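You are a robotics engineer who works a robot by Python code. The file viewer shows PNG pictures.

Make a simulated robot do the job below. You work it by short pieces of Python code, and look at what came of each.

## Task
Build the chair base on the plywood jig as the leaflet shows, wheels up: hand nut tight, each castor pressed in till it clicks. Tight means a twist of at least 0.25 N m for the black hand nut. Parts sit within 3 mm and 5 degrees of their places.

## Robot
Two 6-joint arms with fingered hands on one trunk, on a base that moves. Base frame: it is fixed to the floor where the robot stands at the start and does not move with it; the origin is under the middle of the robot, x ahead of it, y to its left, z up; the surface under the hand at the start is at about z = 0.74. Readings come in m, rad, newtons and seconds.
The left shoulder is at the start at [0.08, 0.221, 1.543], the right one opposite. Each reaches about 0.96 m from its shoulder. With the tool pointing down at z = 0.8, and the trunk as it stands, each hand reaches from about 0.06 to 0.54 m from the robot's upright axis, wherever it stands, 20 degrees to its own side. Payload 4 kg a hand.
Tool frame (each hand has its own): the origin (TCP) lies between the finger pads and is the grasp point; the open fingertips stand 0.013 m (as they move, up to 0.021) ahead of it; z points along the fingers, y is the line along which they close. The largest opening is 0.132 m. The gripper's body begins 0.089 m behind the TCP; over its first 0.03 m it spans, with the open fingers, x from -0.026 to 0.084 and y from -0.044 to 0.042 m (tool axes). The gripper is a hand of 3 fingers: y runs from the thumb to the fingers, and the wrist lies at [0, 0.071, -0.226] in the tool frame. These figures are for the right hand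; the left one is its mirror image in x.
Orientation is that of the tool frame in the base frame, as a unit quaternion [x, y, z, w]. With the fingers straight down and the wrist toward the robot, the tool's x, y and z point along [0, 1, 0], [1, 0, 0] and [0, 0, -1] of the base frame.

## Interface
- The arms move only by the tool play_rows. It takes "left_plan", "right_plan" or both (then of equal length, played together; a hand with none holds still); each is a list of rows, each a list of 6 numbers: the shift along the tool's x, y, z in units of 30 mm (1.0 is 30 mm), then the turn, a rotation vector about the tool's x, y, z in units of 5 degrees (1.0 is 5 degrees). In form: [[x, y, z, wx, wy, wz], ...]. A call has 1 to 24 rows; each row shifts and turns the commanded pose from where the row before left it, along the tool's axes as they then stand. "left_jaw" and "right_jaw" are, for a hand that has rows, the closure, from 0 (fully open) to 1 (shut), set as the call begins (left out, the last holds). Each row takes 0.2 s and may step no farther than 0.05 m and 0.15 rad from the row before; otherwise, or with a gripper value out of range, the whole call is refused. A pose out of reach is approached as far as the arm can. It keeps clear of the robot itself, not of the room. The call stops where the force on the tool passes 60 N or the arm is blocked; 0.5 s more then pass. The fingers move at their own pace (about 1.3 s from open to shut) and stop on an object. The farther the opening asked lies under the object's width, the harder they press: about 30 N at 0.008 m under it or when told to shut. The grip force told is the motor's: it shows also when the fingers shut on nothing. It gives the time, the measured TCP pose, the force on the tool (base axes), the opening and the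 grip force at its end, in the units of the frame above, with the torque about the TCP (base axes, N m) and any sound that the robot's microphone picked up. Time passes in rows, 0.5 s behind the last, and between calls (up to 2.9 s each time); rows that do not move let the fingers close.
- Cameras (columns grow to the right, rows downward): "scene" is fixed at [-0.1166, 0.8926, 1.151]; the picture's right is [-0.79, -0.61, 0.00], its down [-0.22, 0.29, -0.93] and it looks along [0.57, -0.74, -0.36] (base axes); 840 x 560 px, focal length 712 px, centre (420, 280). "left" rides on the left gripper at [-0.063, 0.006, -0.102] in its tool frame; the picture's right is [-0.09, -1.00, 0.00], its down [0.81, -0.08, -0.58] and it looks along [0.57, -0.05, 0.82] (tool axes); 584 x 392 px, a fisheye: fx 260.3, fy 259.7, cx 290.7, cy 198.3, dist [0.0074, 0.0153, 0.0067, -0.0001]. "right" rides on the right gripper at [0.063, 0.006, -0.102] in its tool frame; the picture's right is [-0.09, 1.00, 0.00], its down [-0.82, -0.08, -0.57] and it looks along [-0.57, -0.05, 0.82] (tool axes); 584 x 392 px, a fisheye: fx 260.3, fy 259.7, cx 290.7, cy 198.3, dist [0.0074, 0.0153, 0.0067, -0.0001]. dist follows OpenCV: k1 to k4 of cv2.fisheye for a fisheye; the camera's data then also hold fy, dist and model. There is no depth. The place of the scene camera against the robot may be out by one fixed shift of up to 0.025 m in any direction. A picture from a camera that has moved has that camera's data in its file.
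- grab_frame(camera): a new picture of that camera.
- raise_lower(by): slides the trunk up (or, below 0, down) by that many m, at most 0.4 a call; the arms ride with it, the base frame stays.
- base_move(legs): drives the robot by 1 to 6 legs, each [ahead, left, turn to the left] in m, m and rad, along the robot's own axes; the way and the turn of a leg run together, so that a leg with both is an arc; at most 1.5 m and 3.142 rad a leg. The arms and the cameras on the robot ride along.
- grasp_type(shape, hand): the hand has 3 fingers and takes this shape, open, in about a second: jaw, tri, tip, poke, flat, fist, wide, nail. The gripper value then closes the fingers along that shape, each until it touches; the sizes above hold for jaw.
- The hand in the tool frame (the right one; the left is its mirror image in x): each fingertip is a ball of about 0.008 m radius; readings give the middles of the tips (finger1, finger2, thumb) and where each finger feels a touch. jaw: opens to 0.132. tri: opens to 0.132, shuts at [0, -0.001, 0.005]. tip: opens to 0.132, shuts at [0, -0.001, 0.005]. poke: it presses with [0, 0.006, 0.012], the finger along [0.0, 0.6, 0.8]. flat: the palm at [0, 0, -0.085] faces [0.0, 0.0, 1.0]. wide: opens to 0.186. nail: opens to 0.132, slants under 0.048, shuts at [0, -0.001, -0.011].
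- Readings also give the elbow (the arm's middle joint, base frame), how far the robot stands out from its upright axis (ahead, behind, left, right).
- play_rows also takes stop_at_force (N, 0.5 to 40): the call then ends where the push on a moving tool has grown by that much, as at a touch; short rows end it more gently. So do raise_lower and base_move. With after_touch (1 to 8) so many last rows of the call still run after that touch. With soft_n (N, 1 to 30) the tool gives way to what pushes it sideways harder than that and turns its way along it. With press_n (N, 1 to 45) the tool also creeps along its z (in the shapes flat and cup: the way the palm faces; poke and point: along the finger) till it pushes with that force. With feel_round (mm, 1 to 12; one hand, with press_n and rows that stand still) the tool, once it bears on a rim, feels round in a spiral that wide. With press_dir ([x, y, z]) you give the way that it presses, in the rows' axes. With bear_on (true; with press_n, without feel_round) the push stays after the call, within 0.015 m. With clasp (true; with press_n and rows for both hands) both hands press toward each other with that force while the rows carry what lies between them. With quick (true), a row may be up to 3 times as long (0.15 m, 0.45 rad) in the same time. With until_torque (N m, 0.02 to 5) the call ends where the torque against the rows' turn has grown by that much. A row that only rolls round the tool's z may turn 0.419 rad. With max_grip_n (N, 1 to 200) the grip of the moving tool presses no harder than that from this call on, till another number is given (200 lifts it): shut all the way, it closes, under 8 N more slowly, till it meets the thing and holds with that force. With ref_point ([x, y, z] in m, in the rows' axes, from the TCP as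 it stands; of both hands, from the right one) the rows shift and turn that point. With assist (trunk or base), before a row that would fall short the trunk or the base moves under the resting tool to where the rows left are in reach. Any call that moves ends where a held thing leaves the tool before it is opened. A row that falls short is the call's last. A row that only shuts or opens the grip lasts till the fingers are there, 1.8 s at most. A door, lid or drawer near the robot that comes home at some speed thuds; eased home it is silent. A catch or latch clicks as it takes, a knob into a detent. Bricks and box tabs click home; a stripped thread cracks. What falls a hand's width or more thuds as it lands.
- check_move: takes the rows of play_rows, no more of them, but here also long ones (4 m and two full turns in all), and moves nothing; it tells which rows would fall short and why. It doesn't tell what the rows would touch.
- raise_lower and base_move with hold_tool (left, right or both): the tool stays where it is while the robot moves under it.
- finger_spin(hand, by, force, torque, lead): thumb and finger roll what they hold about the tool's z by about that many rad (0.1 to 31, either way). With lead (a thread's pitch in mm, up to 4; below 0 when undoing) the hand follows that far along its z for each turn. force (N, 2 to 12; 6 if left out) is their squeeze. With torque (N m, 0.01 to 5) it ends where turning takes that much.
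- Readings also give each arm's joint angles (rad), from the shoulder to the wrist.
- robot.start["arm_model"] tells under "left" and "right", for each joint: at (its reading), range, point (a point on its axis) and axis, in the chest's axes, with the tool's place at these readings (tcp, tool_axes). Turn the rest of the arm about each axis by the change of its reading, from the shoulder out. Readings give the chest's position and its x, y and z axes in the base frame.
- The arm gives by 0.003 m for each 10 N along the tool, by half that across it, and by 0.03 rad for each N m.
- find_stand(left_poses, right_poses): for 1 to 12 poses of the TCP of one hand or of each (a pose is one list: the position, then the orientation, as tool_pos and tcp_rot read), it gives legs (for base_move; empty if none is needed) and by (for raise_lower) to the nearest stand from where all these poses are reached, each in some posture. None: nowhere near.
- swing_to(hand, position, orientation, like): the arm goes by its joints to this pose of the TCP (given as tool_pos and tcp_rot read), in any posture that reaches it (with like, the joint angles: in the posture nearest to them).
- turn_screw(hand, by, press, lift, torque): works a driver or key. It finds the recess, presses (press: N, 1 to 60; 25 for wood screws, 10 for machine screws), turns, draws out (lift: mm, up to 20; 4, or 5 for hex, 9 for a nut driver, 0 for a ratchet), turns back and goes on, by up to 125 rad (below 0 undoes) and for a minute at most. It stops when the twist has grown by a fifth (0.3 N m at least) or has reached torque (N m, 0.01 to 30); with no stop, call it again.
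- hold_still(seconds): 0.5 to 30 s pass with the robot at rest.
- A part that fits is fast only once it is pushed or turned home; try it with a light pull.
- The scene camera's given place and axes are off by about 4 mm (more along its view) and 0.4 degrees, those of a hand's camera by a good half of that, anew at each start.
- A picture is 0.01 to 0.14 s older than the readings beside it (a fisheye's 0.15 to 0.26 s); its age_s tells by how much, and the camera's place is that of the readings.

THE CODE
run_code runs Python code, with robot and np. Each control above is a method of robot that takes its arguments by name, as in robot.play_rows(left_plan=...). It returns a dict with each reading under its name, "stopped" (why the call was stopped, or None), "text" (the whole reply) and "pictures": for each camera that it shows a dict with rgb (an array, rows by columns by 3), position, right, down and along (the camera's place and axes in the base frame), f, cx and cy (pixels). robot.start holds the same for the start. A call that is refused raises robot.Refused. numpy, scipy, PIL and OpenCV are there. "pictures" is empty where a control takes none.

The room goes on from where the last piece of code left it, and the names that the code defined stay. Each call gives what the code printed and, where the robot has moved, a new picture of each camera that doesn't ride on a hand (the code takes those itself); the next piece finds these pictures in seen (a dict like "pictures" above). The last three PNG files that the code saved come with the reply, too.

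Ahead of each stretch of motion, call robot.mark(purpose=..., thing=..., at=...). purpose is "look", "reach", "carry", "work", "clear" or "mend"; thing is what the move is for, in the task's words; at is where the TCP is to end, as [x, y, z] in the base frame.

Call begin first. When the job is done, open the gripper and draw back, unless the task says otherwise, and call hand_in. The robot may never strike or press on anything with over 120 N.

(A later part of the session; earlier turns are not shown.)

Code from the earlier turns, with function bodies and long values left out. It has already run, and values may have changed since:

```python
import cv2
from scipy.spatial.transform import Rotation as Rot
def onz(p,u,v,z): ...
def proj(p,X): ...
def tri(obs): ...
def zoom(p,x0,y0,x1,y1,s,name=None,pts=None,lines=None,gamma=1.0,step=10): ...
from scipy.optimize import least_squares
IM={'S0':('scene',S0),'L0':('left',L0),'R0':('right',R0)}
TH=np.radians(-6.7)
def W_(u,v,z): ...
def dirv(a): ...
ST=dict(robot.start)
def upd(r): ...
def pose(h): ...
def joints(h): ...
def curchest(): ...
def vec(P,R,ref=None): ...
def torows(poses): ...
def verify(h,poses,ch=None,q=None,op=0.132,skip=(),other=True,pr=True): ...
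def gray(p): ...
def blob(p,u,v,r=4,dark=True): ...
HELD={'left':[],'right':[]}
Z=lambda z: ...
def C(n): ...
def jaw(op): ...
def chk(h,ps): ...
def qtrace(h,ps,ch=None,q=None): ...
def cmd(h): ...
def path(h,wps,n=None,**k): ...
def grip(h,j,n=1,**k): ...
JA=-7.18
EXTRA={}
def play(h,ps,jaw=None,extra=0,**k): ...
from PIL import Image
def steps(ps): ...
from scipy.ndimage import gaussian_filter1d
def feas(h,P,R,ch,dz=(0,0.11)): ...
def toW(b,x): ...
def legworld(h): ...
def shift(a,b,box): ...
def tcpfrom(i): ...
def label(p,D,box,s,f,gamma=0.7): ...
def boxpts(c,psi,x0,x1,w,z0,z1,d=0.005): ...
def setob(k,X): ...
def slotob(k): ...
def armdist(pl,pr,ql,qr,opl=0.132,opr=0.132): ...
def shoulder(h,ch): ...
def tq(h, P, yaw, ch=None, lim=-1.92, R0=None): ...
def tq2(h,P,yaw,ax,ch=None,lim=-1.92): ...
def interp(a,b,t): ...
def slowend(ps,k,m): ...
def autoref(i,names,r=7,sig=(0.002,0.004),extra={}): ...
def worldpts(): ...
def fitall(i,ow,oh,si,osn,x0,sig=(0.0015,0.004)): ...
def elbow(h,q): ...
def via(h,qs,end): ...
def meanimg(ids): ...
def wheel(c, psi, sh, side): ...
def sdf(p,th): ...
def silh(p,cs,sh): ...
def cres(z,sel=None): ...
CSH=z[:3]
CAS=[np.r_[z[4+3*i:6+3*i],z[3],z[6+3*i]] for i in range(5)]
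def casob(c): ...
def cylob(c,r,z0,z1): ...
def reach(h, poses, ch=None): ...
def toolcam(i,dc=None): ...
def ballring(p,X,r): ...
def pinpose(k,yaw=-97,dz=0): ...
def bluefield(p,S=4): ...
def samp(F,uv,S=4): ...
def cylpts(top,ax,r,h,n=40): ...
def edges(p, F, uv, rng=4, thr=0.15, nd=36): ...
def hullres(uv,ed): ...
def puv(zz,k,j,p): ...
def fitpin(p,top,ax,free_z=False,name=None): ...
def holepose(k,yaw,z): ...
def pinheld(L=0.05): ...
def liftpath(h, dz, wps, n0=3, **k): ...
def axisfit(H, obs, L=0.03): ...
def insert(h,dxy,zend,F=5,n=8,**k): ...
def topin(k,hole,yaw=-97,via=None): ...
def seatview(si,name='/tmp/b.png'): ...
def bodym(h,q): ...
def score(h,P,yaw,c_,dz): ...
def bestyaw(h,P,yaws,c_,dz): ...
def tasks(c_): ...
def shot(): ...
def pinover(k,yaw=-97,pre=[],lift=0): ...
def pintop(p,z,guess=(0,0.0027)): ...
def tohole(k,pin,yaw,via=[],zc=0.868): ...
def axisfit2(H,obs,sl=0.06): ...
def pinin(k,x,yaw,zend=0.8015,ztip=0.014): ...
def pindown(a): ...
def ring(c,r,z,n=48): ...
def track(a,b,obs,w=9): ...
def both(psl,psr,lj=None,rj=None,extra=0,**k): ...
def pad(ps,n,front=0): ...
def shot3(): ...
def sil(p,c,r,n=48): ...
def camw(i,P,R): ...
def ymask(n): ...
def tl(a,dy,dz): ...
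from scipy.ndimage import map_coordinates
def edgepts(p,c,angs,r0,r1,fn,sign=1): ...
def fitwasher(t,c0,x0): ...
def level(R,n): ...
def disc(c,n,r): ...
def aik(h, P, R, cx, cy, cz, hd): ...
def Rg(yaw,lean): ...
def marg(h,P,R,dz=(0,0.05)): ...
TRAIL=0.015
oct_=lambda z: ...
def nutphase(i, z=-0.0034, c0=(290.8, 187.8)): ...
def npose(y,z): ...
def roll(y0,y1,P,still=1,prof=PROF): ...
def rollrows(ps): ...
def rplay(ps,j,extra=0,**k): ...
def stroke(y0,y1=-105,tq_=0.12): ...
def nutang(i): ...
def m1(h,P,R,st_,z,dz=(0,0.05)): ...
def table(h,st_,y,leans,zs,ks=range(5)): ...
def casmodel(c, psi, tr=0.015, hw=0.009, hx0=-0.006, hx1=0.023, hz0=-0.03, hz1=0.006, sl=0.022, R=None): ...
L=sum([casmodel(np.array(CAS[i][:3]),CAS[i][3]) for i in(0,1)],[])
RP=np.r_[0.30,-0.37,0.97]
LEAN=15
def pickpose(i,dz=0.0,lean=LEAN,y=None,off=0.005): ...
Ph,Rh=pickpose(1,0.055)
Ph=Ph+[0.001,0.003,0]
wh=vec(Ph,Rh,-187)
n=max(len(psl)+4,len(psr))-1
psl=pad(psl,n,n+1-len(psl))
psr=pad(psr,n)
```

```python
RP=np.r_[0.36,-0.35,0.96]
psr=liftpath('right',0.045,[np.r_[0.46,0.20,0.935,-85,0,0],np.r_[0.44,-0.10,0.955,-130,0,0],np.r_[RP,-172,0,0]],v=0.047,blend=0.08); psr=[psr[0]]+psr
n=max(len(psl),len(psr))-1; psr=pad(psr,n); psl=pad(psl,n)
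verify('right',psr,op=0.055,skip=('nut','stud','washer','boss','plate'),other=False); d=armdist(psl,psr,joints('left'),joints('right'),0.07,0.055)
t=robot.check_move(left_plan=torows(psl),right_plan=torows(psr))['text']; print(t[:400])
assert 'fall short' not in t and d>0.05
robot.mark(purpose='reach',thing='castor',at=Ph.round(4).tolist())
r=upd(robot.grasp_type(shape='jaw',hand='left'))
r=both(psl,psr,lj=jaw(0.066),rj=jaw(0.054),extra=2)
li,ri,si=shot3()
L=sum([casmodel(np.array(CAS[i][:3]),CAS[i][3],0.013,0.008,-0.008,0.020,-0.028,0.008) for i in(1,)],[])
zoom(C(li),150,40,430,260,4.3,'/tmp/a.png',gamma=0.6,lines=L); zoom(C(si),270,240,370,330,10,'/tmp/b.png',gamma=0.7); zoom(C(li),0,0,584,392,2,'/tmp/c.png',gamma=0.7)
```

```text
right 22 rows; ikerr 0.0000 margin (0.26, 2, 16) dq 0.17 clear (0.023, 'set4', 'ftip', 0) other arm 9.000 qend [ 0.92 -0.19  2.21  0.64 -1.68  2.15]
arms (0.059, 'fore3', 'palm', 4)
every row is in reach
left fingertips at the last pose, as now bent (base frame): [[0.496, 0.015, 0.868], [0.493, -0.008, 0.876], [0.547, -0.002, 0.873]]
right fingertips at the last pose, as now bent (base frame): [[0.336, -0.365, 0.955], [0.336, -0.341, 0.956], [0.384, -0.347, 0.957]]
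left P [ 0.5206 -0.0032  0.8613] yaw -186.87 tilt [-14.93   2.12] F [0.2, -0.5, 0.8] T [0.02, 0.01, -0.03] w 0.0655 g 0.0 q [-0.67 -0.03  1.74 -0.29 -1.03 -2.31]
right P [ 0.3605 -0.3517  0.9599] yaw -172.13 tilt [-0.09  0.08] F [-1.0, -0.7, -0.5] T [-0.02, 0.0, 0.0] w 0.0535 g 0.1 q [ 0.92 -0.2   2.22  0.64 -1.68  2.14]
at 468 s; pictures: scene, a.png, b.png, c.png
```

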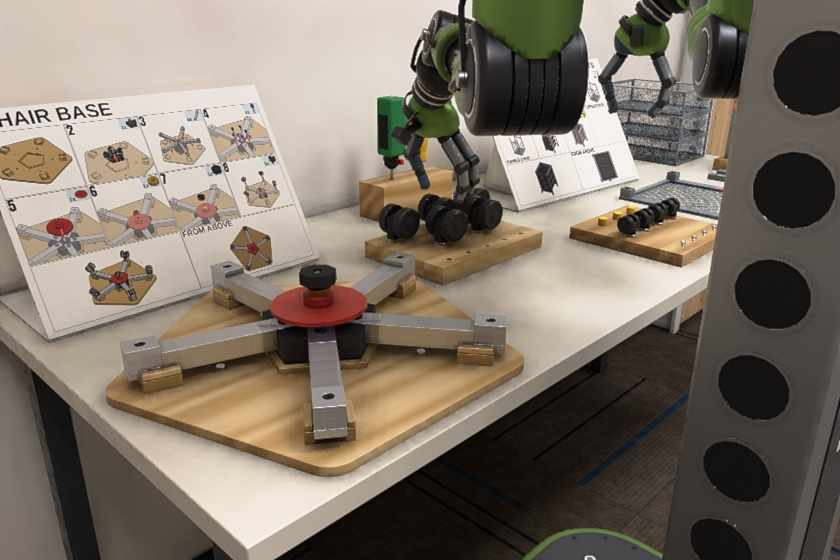

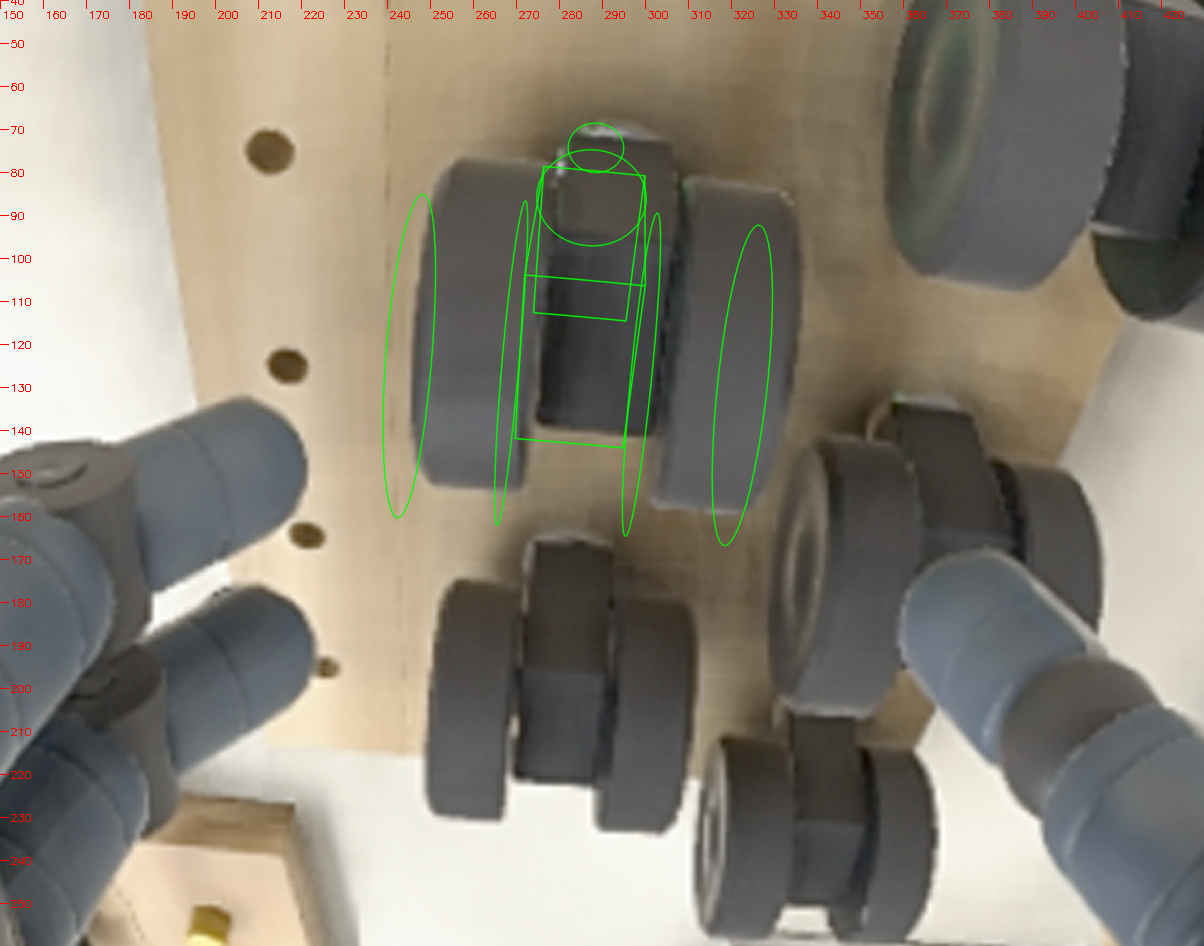

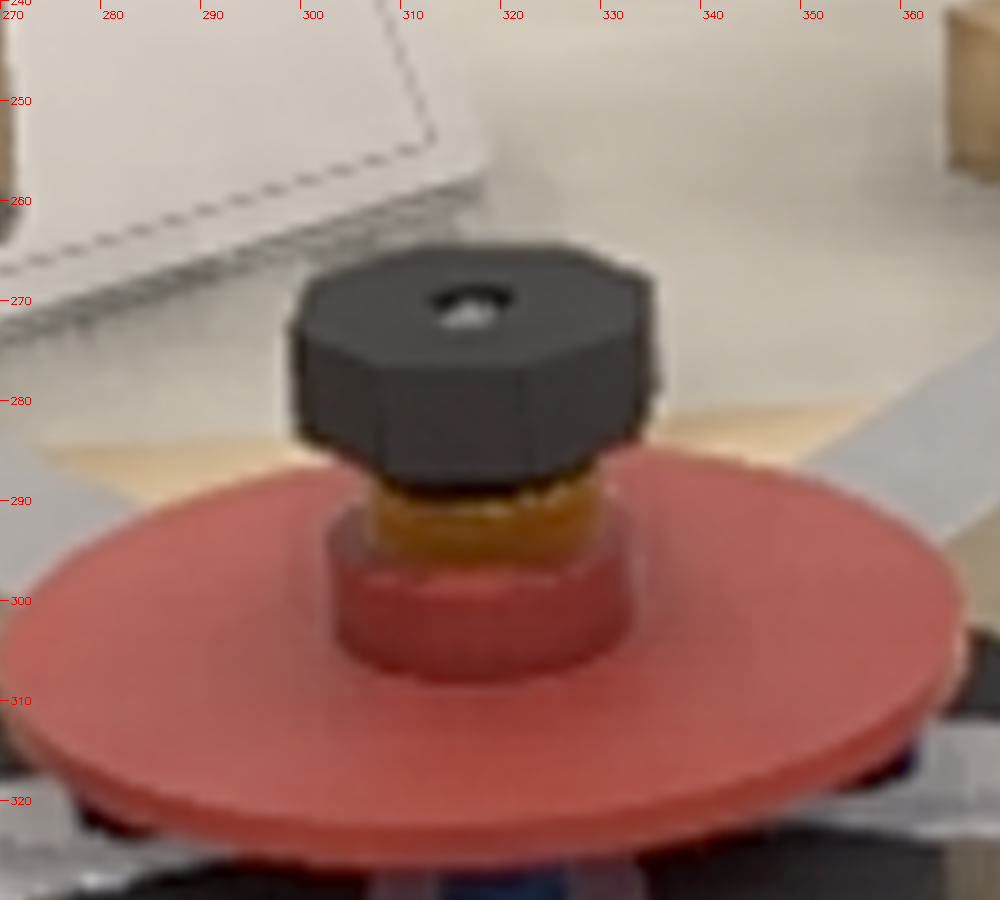

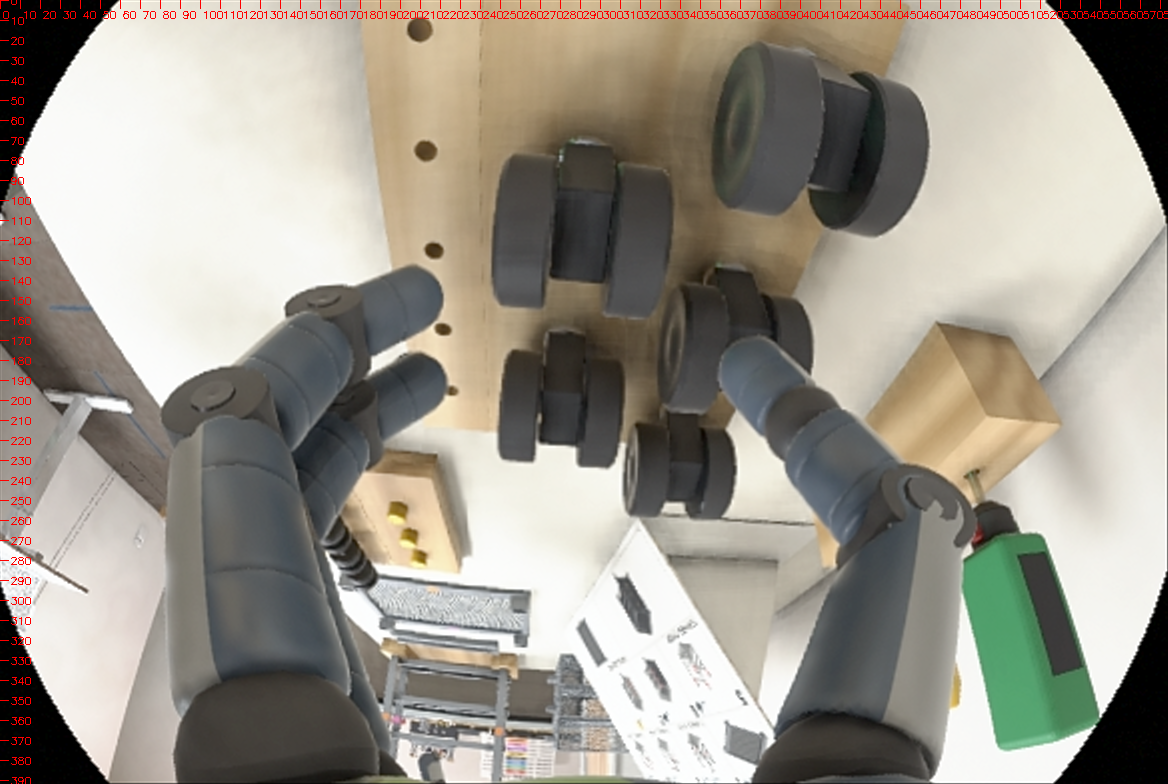

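```python
from scipy.spatial import ConvexHull
CP=dict(r=0.0245,wi=0.0096,wo=0.0246,hw=0.008,x0=-0.010,x1=0.020,z0=-0.028,z1=0.008,tr=0.012,cr=0.0085,cz=-0.030,sr=0.005,sl=0.020)
TT=np.linspace(0,2*np.pi,72,endpoint=False)
def casparts(cp=None,stem=False):
    c=CP if cp is None else cp; P_=[]
    for s in(1,-1): P_.append(np.concatenate([np.c_[np.full(72,s*w),r*np.cos(TT),r*np.sin(TT)] for w,r in((c['wi'],c['r']-0.0005),(c['wi']+0.0005,c['r']),(c['wo']-0.0012,c['r']),(c['wo'],c['r']-0.0012))]))
    P_.append(np.array([[s*c['hw'],x,z] for s in(1,-1) for x in(c['x0'],c['x1']) for z in(-0.012,c['z1'])]))
    P_.append(np.array([[s*c['hw'],x,z] for s in(1,-1) for x in(c['x1']-2*(c['x1']-c['tr']),c['x1']) for z in(c['z0'],c['z1'])]))
    if stem: P_.append(np.concatenate([np.c_[r*np.cos(TT),c['tr']+r*np.sin(TT),np.full(72,z)] for r,z in((c['sr'],c['cz']),(c['sr'],c['cz']-c['sl']))]))
    return P_
def casframe(psi,a=0,b=0): return np.c_[dirv(psi),dirv(psi+90),Z(1)]@Rot.from_euler('xy',[a,b],degrees=True).as_matrix()
def fingermask(h,i,tips,shape):
    t=toolcam(i); m=np.zeros(shape,np.uint8)
    for k,c in enumerate(np.array(tips)):
        s=np.sign(c[1]); g=abs(c[1]); gk=0.0405+0.41*g; ch_=[c,np.array([c[0],s*(g+0.016),-0.017]),np.array([c[0],s*gk,-0.054]),np.array([c[0],s*0.03,-0.085])]
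        for a,b in zip(ch_[:-1],ch_[1:]):
            for f in np.linspace(0,1,8): cv2.fillConvexPoly(m,cv2.convexHull(np.round(proj(t,sil(t,a+(b-a)*f,0.0105,16))).astype(np.int32)),1)
    return m
def hulls(p,c,A,parts):
    out=[]
    for X in parts:
        uv=proj(p,c+X@A.T); hv=ConvexHull(uv).vertices; out.append((X[hv],uv[hv]))
    return out
def contour(p,c,A,parts,mask=None,step=2.0):
    H_=hulls(p,c,A,parts); polys=[u.astype(np.float32) for _,u in H_]; X3=[]; N=[]; K=[]
    for k,(X,uv) in enumerate(H_):
        acc=0
        for j in range(len(uv)):
            a,b=uv[j],uv[(j+1)%len(uv)]; L=np.linalg.norm(b-a); n=np.array([b[1]-a[1],a[0]-b[0]])/max(L,1e-9)
            while acc<L:
                f=acc/L; x=X[j]+(X[(j+1)%len(uv)]-X[j])*f; u=a+(b-a)*f; acc+=step
                if any(cv2.pointPolygonTest(polys[o],(float(u[0]+n[0]*1.5),float(u[1]+n[1]*1.5)),True)>-1.0 for o in range(len(polys)) if o!=k): continue
                if not(4<u[0]<p['rgb'].shape[1]-5 and 4<u[1]<p['rgb'].shape[0]-5): continue
                if mask is not None and mask[int(u[1]+.5),int(u[0]+.5)]: continue
                X3.append(x); N.append(n); K.append(k)
            acc-=L
    return np.array(X3),np.array(N),np.array(K)
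def edges(p,uv,N,w):
    g=np.sqrt(gray(p).astype(float)); rr=np.arange(-w,w+.01,0.25); Q=uv[:,None]+rr[None,:,None]*N[:,None]
    v=gaussian_filter1d(map_coordinates(g,[Q[...,1],Q[...,0]],order=1),2.0,axis=1); d=np.gradient(v,axis=1)*4; k=(d*np.exp(-(rr/w)**2*0.5)).argmax(1); s=d[np.arange(len(k)),k]
    return uv+rr[k][:,None]*N,(s>0.45)&(k>0)&(k<len(rr)-1)
def fitcas(views,c0,A0,sig=(0.01,0.01,0.002,0.02,0.02,0.06),ws=(9,6,3,2),stem=False,pr=True,use=None):
    # views: (picture, mask); the pose is c, A; sig: priors on shift (frame axes) and on turn (castor axes)
    parts=casparts(stem=stem); x=np.zeros(6); F=lambda x:(c0+x[:3],A0@Rot.from_rotvec(x[3:]).as_matrix())
    for w in ws:
        D_=[]
        for p,m in views:
            c,A=F(x); X3,N,K=contour(p,c,A,parts,m,2.0 if p.get('model')=='fisheye' else 1.0); E,ok=edges(p,proj(p,c+X3@A.T),N,w if p.get('model')=='fisheye' else min(w,3))
            if use is not None: ok&=np.isin(K,use)
            D_.append((p,X3[ok],N[ok],E[ok]))
        def f(x):
            c,A=F(x); return np.r_[np.concatenate([((proj(p,c+X3@A.T)-E)*N).sum(1)/0.5 for p,X3,N,E in D_]),x/np.array(sig)*3]
        s=least_squares(f,x,x_scale=[.001]*3+[.02]*3,loss='cauchy',f_scale=1.5); x=s.x
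    c,A=F(x)
    if pr: print('  castor shift mm',(x[:3]*1000).round(1),'turn deg',np.degrees(x[3:]).round(1),'n',[len(d[1]) for d in D_],'med res px',(np.median(np.abs(s.fun[:-6]))*.5).round(2))
    return c,A
def drawcas(p,c,A,box,s,f=None,stem=False,gamma=0.6,lines=None):
    im=zoom(p,*box,s,gamma=gamma,lines=lines)
    for X,uv in hulls(p,c,A,casparts(stem=stem)): cv2.polylines(im,[np.round((uv-box[:2])*s*16).astype(np.int32)],True,(0,255,0),1,cv2.LINE_AA,4)
    if f: Image.fromarray(im).save(f)
    return im
P,R=pose('left'); cl=camw(li,P,R); m=fingermask('left',li,ST['left_fingertips'],(392,584))
CL={}
for i in(1,3,0,2,4):
    c0=np.array(CAS[i][:3])+[0.003,0.003,-0.0035]; print(i,end=''); CL[i]=fitcas([(cl,m)],c0,casframe(CAS[i][3]),sig=(0.01,0.01,0.001,0.004,0.004,0.03),use=(0,1))
    print('   ',CL[i][0].round(4))
im=drawcas(cl,*CL[1],(225,55,355,175),9,'/tmp/a.png')
```

```text
1  castor shift mm [-1.5  0.9  1.8] turn deg [-0.   0.  -0.5] n [119] med res px 0.27
    [ 0.5186 -0.0063  0.8016]
3  castor shift mm [-1.6  0.3  1. ] turn deg [-0.   0.  -0.5] n [97] med res px 0.25
    [ 0.507  -0.0957  0.8008]
0  castor shift mm [-1.7  1.   1.7] turn deg [0.  0.  0.2] n [167] med res px 0.24
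    [0.5876 0.0303 0.8014]
2  castor shift mm [-0.7 -0.5 -0.3] turn deg [ 0.  -0.  -0.7] n [69] med res px 0.24
    [ 0.5767 -0.0599  0.7994]
4  castor shift mm [-1.1 -1.1  0.2] turn deg [ 0.   0.  -0.6] n [86] med res px 0.22
    [ 0.5649 -0.1496  0.7999]
at 468 s; pictures: a.png
```

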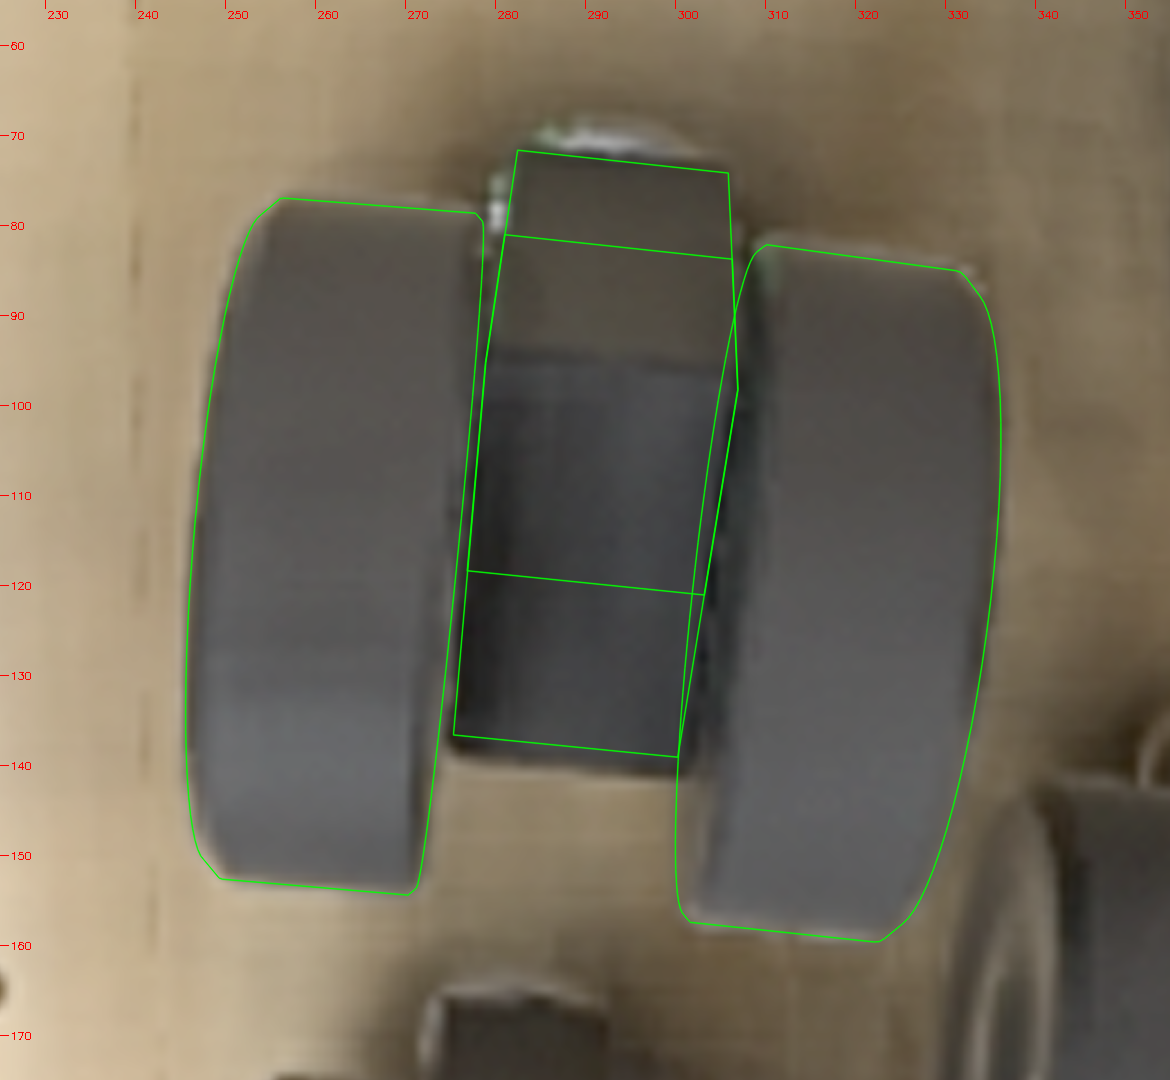

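```python
LO=np.array([0.0015,0.0037,-0.002])  # left reading frame minus model, near the castors
def graspat(c,A,lean,off=0.004,up=0.002):
    psi=np.degrees(np.arctan2(A[1,0],A[0,0])); R=Rg(psi-180,lean); return c+off*A[:,1]+Z(up)-R@np.array([0,-0.0005,0.0045]),R
Pg,Rg_=graspat(*CL[1],15); Pc,Rc_=cmd('left'); dm=Pc-pose('left')[0]; print(Pg,dm)
Pg=Pg+dm*0.5
ps=[cmd('left')]+[(np.r_[Pc[:2]+(Pg-Pc)[:2]*min(1,f*2.2),Pc[2]+(Pg-Pc)[2]*f],interp((Pc,Rc_),(Pg,Rg_),min(1,f*2))[1]) for f in(0.12,0.35,0.6,0.8,0.94,1)]
verify('left',[(P-LO,R) for P,R in ps],op=0.066,skip=('cas1',)); assert chk('left',ps)
robot.mark(purpose='reach',thing='castor',at=Pg.round(4).tolist())
r=play('left',ps,extra=2); print(r.get('left_touch'))
li,ri,si=shot3(); P,R=pose('left'); cl=camw(li,P,R); m=fingermask('left',li,ST['left_fingertips'],(392,584))
c,A=fitcas([(cl,m)],*CL[1],sig=(0.01,0.01,0.002,0.004,0.004,0.03),use=(0,1)); print('axle in tool',(R.T@(c-P)).round(4))
drawcas(cl,c,A,(190,70,400,260),5.5,'/tmp/a.png')
```

```text
[ 0.5188 -0.0011  0.8079] [-0.0019  0.001   0.0009]
left 6 rows; ikerr 0.0000 margin (0.7, 5, 1) dq 0.04 clear (0.006, 'cas0', 'thumb', 6) other arm 0.240 qend [-0.68 -0.02  1.58 -0.32 -0.88 -2.26]
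every row is in reach
left P [ 0.5192 -0.0007  0.8074] yaw -187.28 tilt [-14.77   2.16] F [-0.3, -0.2, 0.5] T [0.01, 0.04, 0.02] w 0.0655 g 0.1 q [-0.67 -0.03  1.58 -0.31 -0.87 -2.27]
  meas-cmd mm [ 1.4 -0.1 -1. ] deg [0.31 0.1  0.18]
  joint err mrad [ 2.3  5.6 -7.8  0.5 -3.   2.2] last moves [ -0.   6. -69. -15.  60.  24.]
None
  castor shift mm [ 0.4 -0.7 -0.7] turn deg [-0.   0.  -0.4] n [118] med res px 0.29
axle in tool [ 0.0044 -0.0007  0.0079]
at 470 s; pictures: scene, a.png
```

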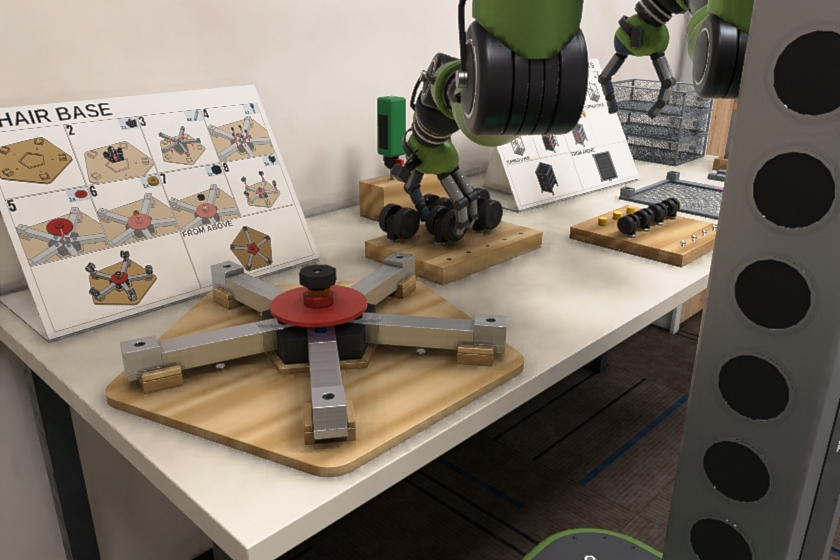

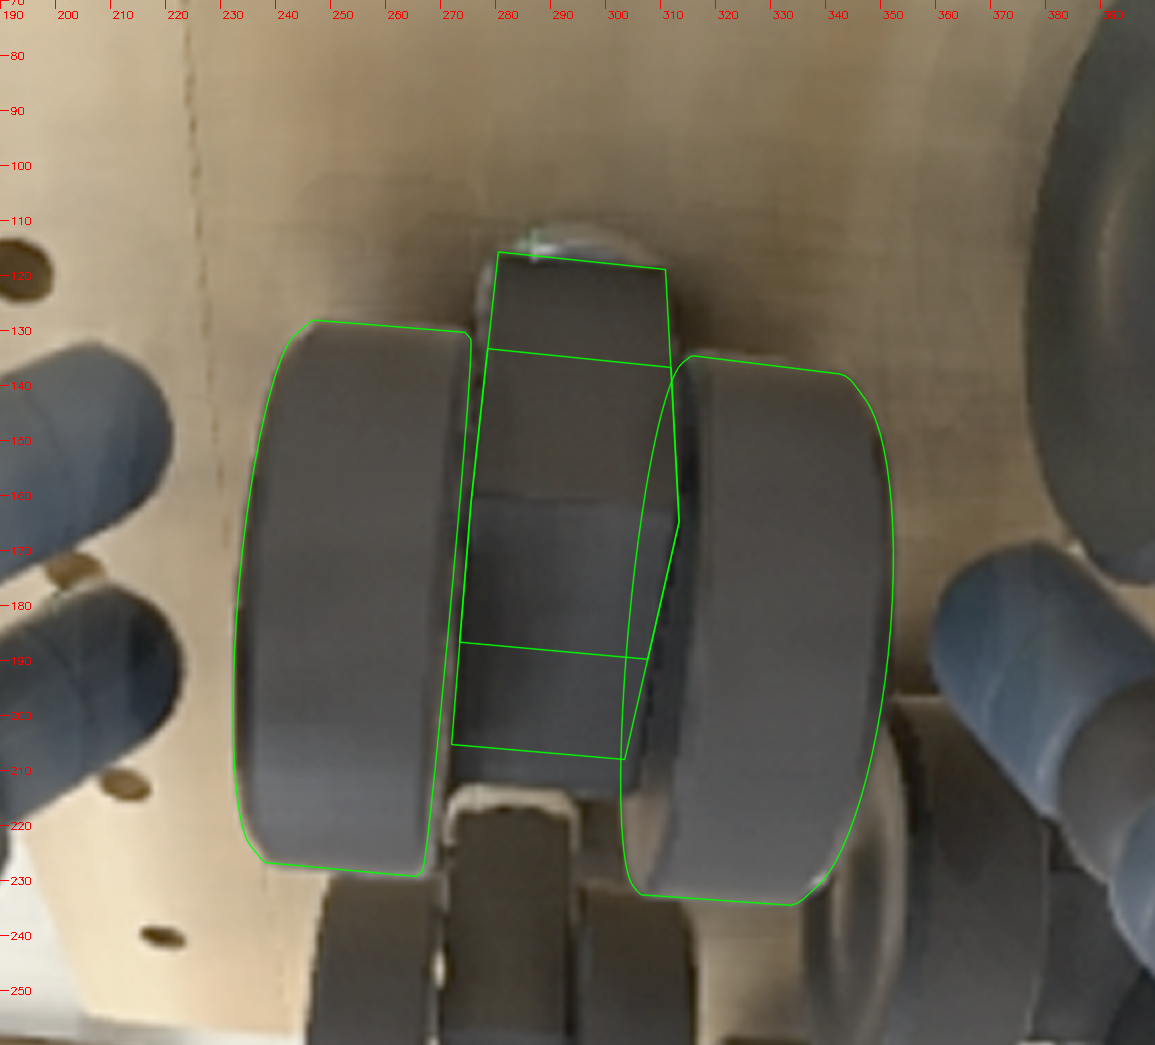

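```python
CP.update(z1=0.007,x0=-0.016)
sb=si
r=grip('left',1.0,n=2,max_grip_n=200)
Pc,Rc_=cmd('left')
robot.mark(purpose='carry',thing='castor',at=[0.655,0.333,0.84])
ps=[cmd('left')]+[(Pc+Z(d),Rc_) for d in(0.005,0.012,0.02,0.03,0.04)]
r=play('left',ps,stop_at_force=8,extra=1); print(r.get('left_touch'))
li,ri,si=shot3(); P,R=pose('left'); cl=camw(li,P,R); m=fingermask('left',li,ST['left_fingertips'],(392,584))
c,A=fitcas([(cl,m)],c+Z(0.04),A,sig=(0.01,0.01,0.003,0.03,0.03,0.03),use=(0,1,2,3)); print('axle in tool',(R.T@(c-P)).round(4))
drawcas(cl,c,A,(190,70,400,260),5.5,'/tmp/a.png',stem=True); drawcas(C(si),c-LO,A,(410,165,490,255),12,'/tmp/b.png',stem=True)
print('block moved?',shift(sb,si,(430,245,545,290)))
```

```text
left P [ 0.5192 -0.0007  0.8074] yaw -187.28 tilt [-14.83   2.41] F [0.8, 0.7, -0.2] T [0.0, 0.04, -0.02] w 0.0449 g 30.3 q [-0.67 -0.03  1.58 -0.31 -0.87 -2.27]
  tips [[-0.0116, 0.0316, 0.0047], [0.0123, 0.0305, 0.0053], [-0.0002, -0.0299, 0.0029]] touch [[-0.0116, 0.0266, 0.005], [0.0122, 0.0264, 0.0048], [-0.0006, -0.0241, 0.0035]]
left P [ 0.5184 -0.0016  0.8487] yaw -187.28 tilt [-14.93   2.17] F [-0.2, 0.7, -1.9] T [-0.02, -0.02, 0.01] w 0.0452 g 30.0 q [-0.67 -0.04  1.71 -0.29 -0.99 -2.31]
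  meas-cmd mm [ 0.6 -1.   0.3] deg [ 0.31 -0.06  0.19]
  joint err mrad [ 0.2  4.5 -3.2  1.  -5.2  4.4] last moves [  0.  -4.  86.  17. -78. -30.]
[[-0.0127, 0.0266, 0.0051], [0.0117, 0.0259, 0.0041], [0.0005, -0.0237, 0.0031]]
  castor shift mm [-2.2 -1.   2.5] turn deg [11.7  0.9 -1.1] n [144] med res px 0.21
axle in tool [0.0049 0.0007 0.0068]
block moved? [-0.02  0.5 ]
at 474 s; pictures: scene, a.png, b.png
```

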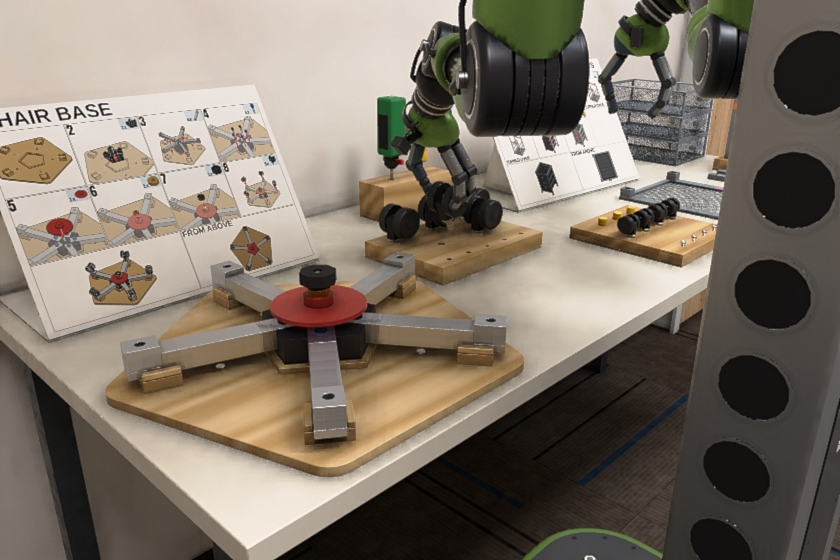

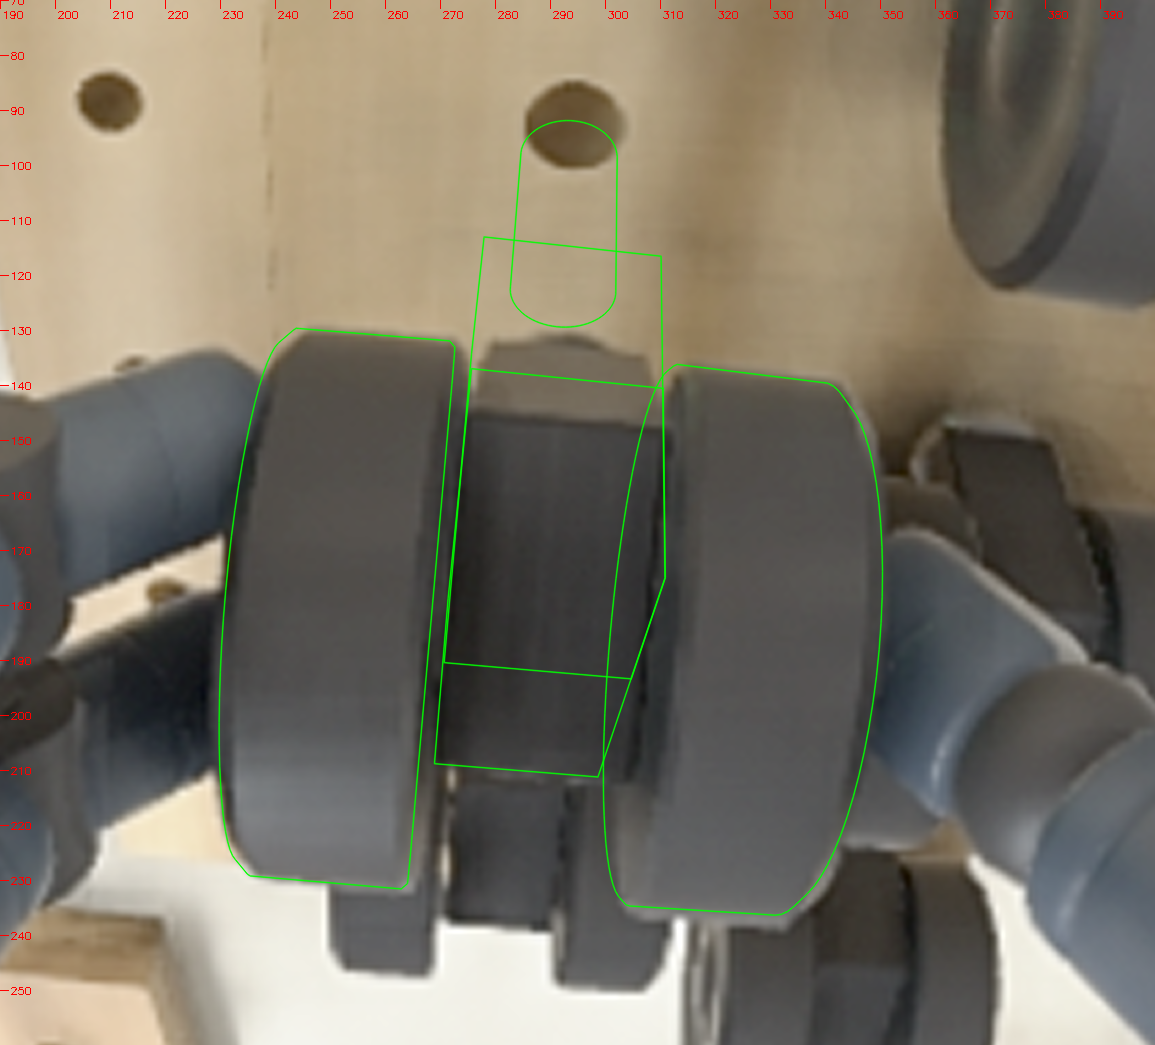

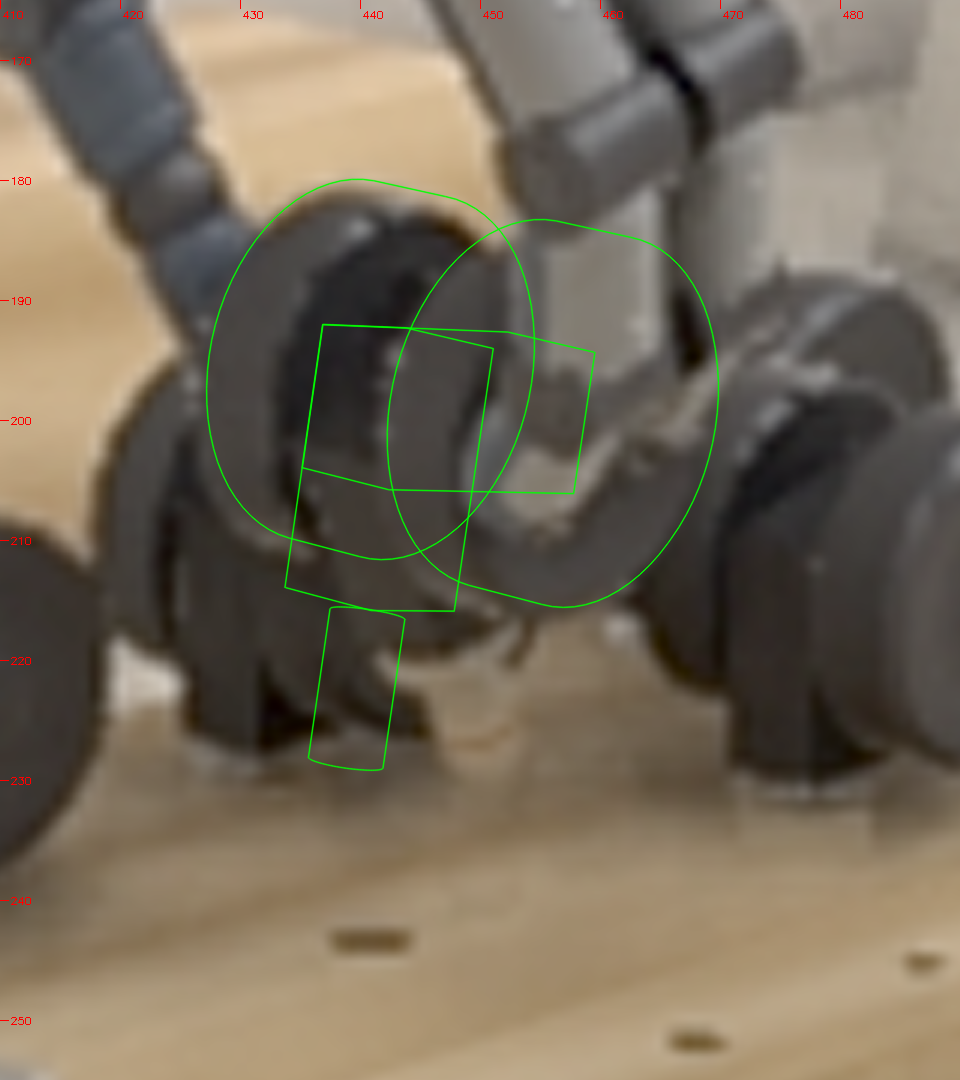

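```python
l0,s0=li,si
r=upd(robot.hold_still(seconds=1.0)); print(r.get('left_mean force'))
li,ri,si=shot3(); P,R=pose('left'); cl=camw(li,P,R)
c,A=fitcas([(cl,m)],c,casframe(-8.3),sig=(0.01,0.01,0.003,0.0005,0.03,0.03),use=(0,1)); print('axle in tool',(R.T@(c-P)).round(4))
for a in range(0,-36,-5):
    A2=A@Rot.from_euler('x',a,degrees=True).as_matrix(); print(a,[proj(cl,c+A2@np.array([0,x,z]))[0][1].round(1) for x,z in((0.020,-0.028),(0.020,0.007),(-0.016,0.007))],proj(C(si),c-LO+A2@np.array([0,0.012,-0.05])).round(1))
Image.fromarray(np.concatenate([zoom(toolcam(x),250,115,330,230,7,gamma=0.5) for x in(l0,li)],1)).save('/tmp/a.png')
Image.fromarray(np.concatenate([zoom(C(x),420,175,480,250,10,gamma=0.6) for x in(s0,si)],1)).save('/tmp/b.png')
```

```text
[0.11, 0.4, -0.98]
  castor shift mm [ 0.8 -0.1 -0.2] turn deg [0.  0.3 0.2] n [86] med res px 0.31
axle in tool [0.0051 0.0002 0.007 ]
0 [np.float64(118.7), np.float64(163.6), np.float64(214.0)] [[442.5 229.3]]
-5 [np.float64(121.0), np.float64(159.9), np.float64(215.4)] [[444.4 229.2]]
-10 [np.float64(123.6), np.float64(156.5), np.float64(216.5)] [[446.3 228.9]]
-15 [np.float64(126.5), np.float64(153.3), np.float64(217.5)] [[448.2 228.3]]
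-20 [np.float64(129.7), np.float64(150.5), np.float64(218.2)] [[450.1 227.6]]
-25 [np.float64(133.1), np.float64(148.1), np.float64(218.6)] [[451.9 226.6]]
-30 [np.float64(136.8), np.float64(146.0), np.float64(218.8)] [[453.8 225.4]]
-35 [np.float64(140.7), np.float64(144.2), np.float64(218.8)] [[455.5 224. ]]
at 475 s; pictures: scene, a.png, b.png
```

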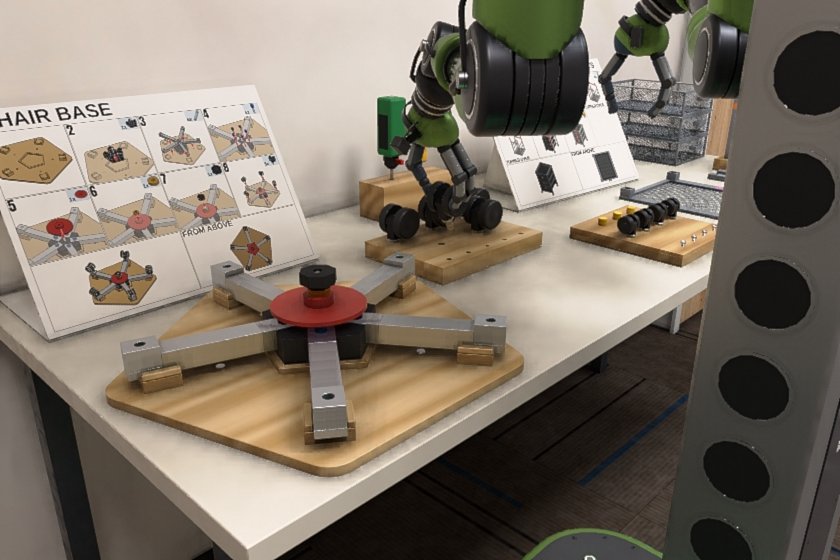

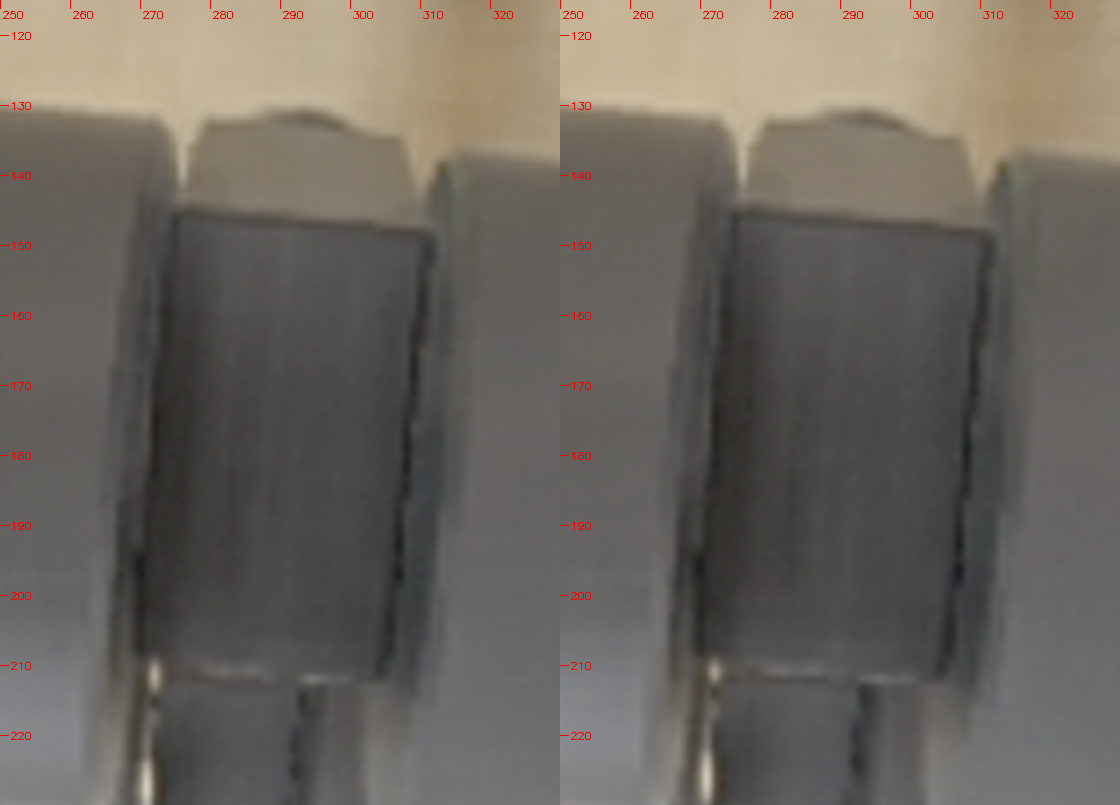

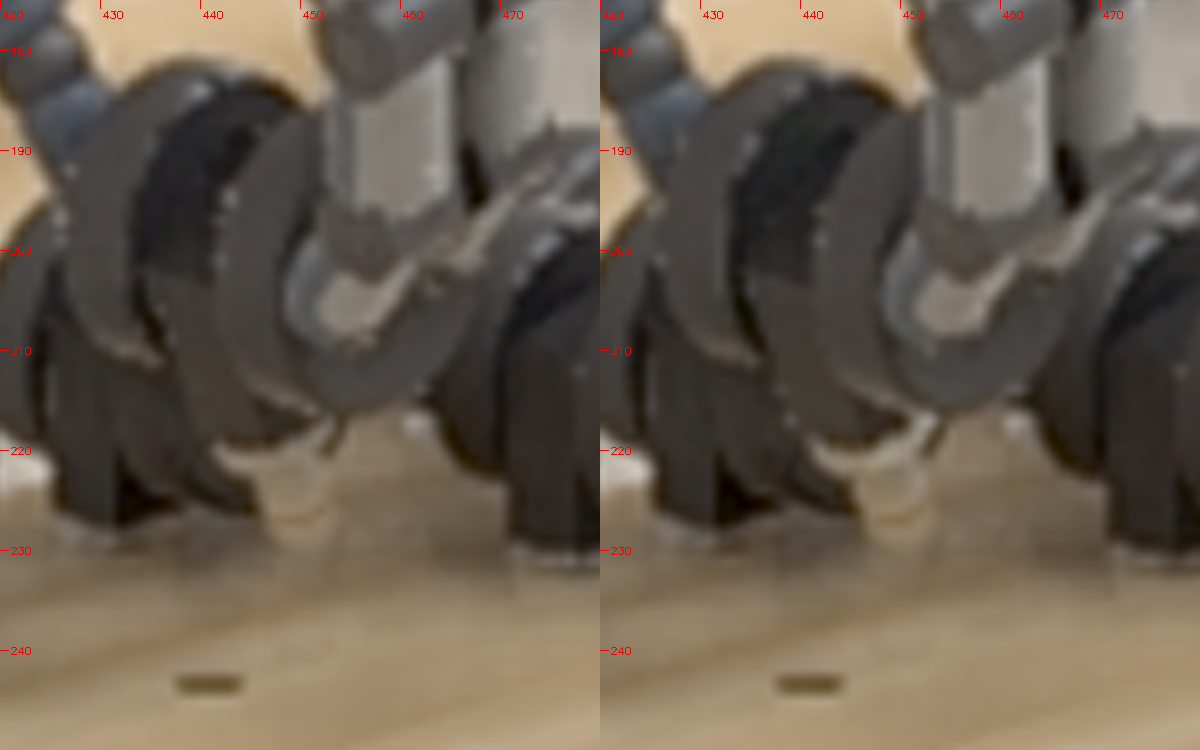

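```python
ids=[k for k in IM if k[0]=='L'][-4:]; print(ids)
Lh,Lg,_,Ln=ids
def axle(i,c0,A0):
    t=toolcam(i); return fitcas([(t,m)],c0,A0,sig=(0.01,0.01,0.01,0.0005,0.01,0.03),use=(0,1),pr=False)
P,R=pose('left'); At=R.T@casframe(-8.0)
cg,Ag=axle(Lg,np.array([0.0044,-0.0007,0.0079]),At); cn,An=axle(Ln,np.array([0.005,0.0002,0.007]),At); chv,Ah=axle(Lh,R.T@np.array([-0.002,-0.003,-0.0597]),At)
print(cg,cn,chv)
def res(x):
    x1,z0,z1,x0,zr,th=x; o=[]
    for i,c_,A_,a,rows in((Lh,chv,Ah,0,(72.8,95.2,140.0)),(Lg,cg,Ag,0,(117.3,160.7,213.3)),(Ln,cn,An,th,(133.3,146.3,211.5))):
        A2=A_@Rot.from_euler('x',a,degrees=True).as_matrix(); o+=[proj(toolcam(i),c_+A2@np.array([0,xx,zz]))[0][1]-r_ for (xx,zz),r_ in zip(((x1,z0),(x1,z1),(x0,zr)),rows)]
    return np.r_[o,(x-[0.02,-0.028,0.007,-0.012,0.007,-25])/[0.003,0.003,0.003,0.006,0.006,10]*0.4]
s=least_squares(res,[0.02,-0.028,0.007,-0.012,0.007,-25],x_scale=[.001]*5+[2]); print(s.x.round(4),s.fun.round(1))
cl=camw(li,P,R); hb=blob(cl,294.5,92.8,r=14); 
for zb in(0.768,0.770,0.772):
    Hb=onz(cl,*hb,zb); print(zb,'hole',Hb.round(4),'from axle',((Hb-(P+R@cn))@casframe(-8)).round(4),'dia',np.linalg.norm(onz(cl,285.5,92.8,zb)-onz(cl,303.6,92.8,zb)).round(4))
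print('scene hole',onz(C(si),440.9,243.4,0.771).round(4), tri([(C(si),440.9,243.4),(cl,*hb)]))
p=meanimg([s0,si]); zoom(p,432,205,462,237,30,'/tmp/b.png',gamma=0.7,step=2)
```

```text
['L34', 'L35', 'L36', 'L37']
[ 0.0047 -0.0006  0.0087] [0.0051 0.0002 0.0071] [-0.0124  0.0013  0.0584]
[  0.0205  -0.027    0.0072  -0.0085   0.0134 -26.0017] [-0.2 -0.   1.   0.1 -0.  -0.4 -0.1  0.2 -0.4  0.1  0.1  0.   0.2  0.4 -0. ]
0.768 hole [0.5194 0.0032 0.768 ] from axle [ 0.0001  0.0115 -0.0751] dia 0.0124
0.77 hole [0.5194 0.0042 0.77  ] from axle [ 0.      0.0125 -0.0731] dia 0.0122
0.772 hole [0.5195 0.0052 0.772 ] from axle [-0.0001  0.0135 -0.0711] dia 0.012
scene hole [0.5197 0.001  0.771 ] (array([0.5187, 0.0042, 0.7716]), [0.0011, 0.0011])
at 475 s; pictures: b.png
```

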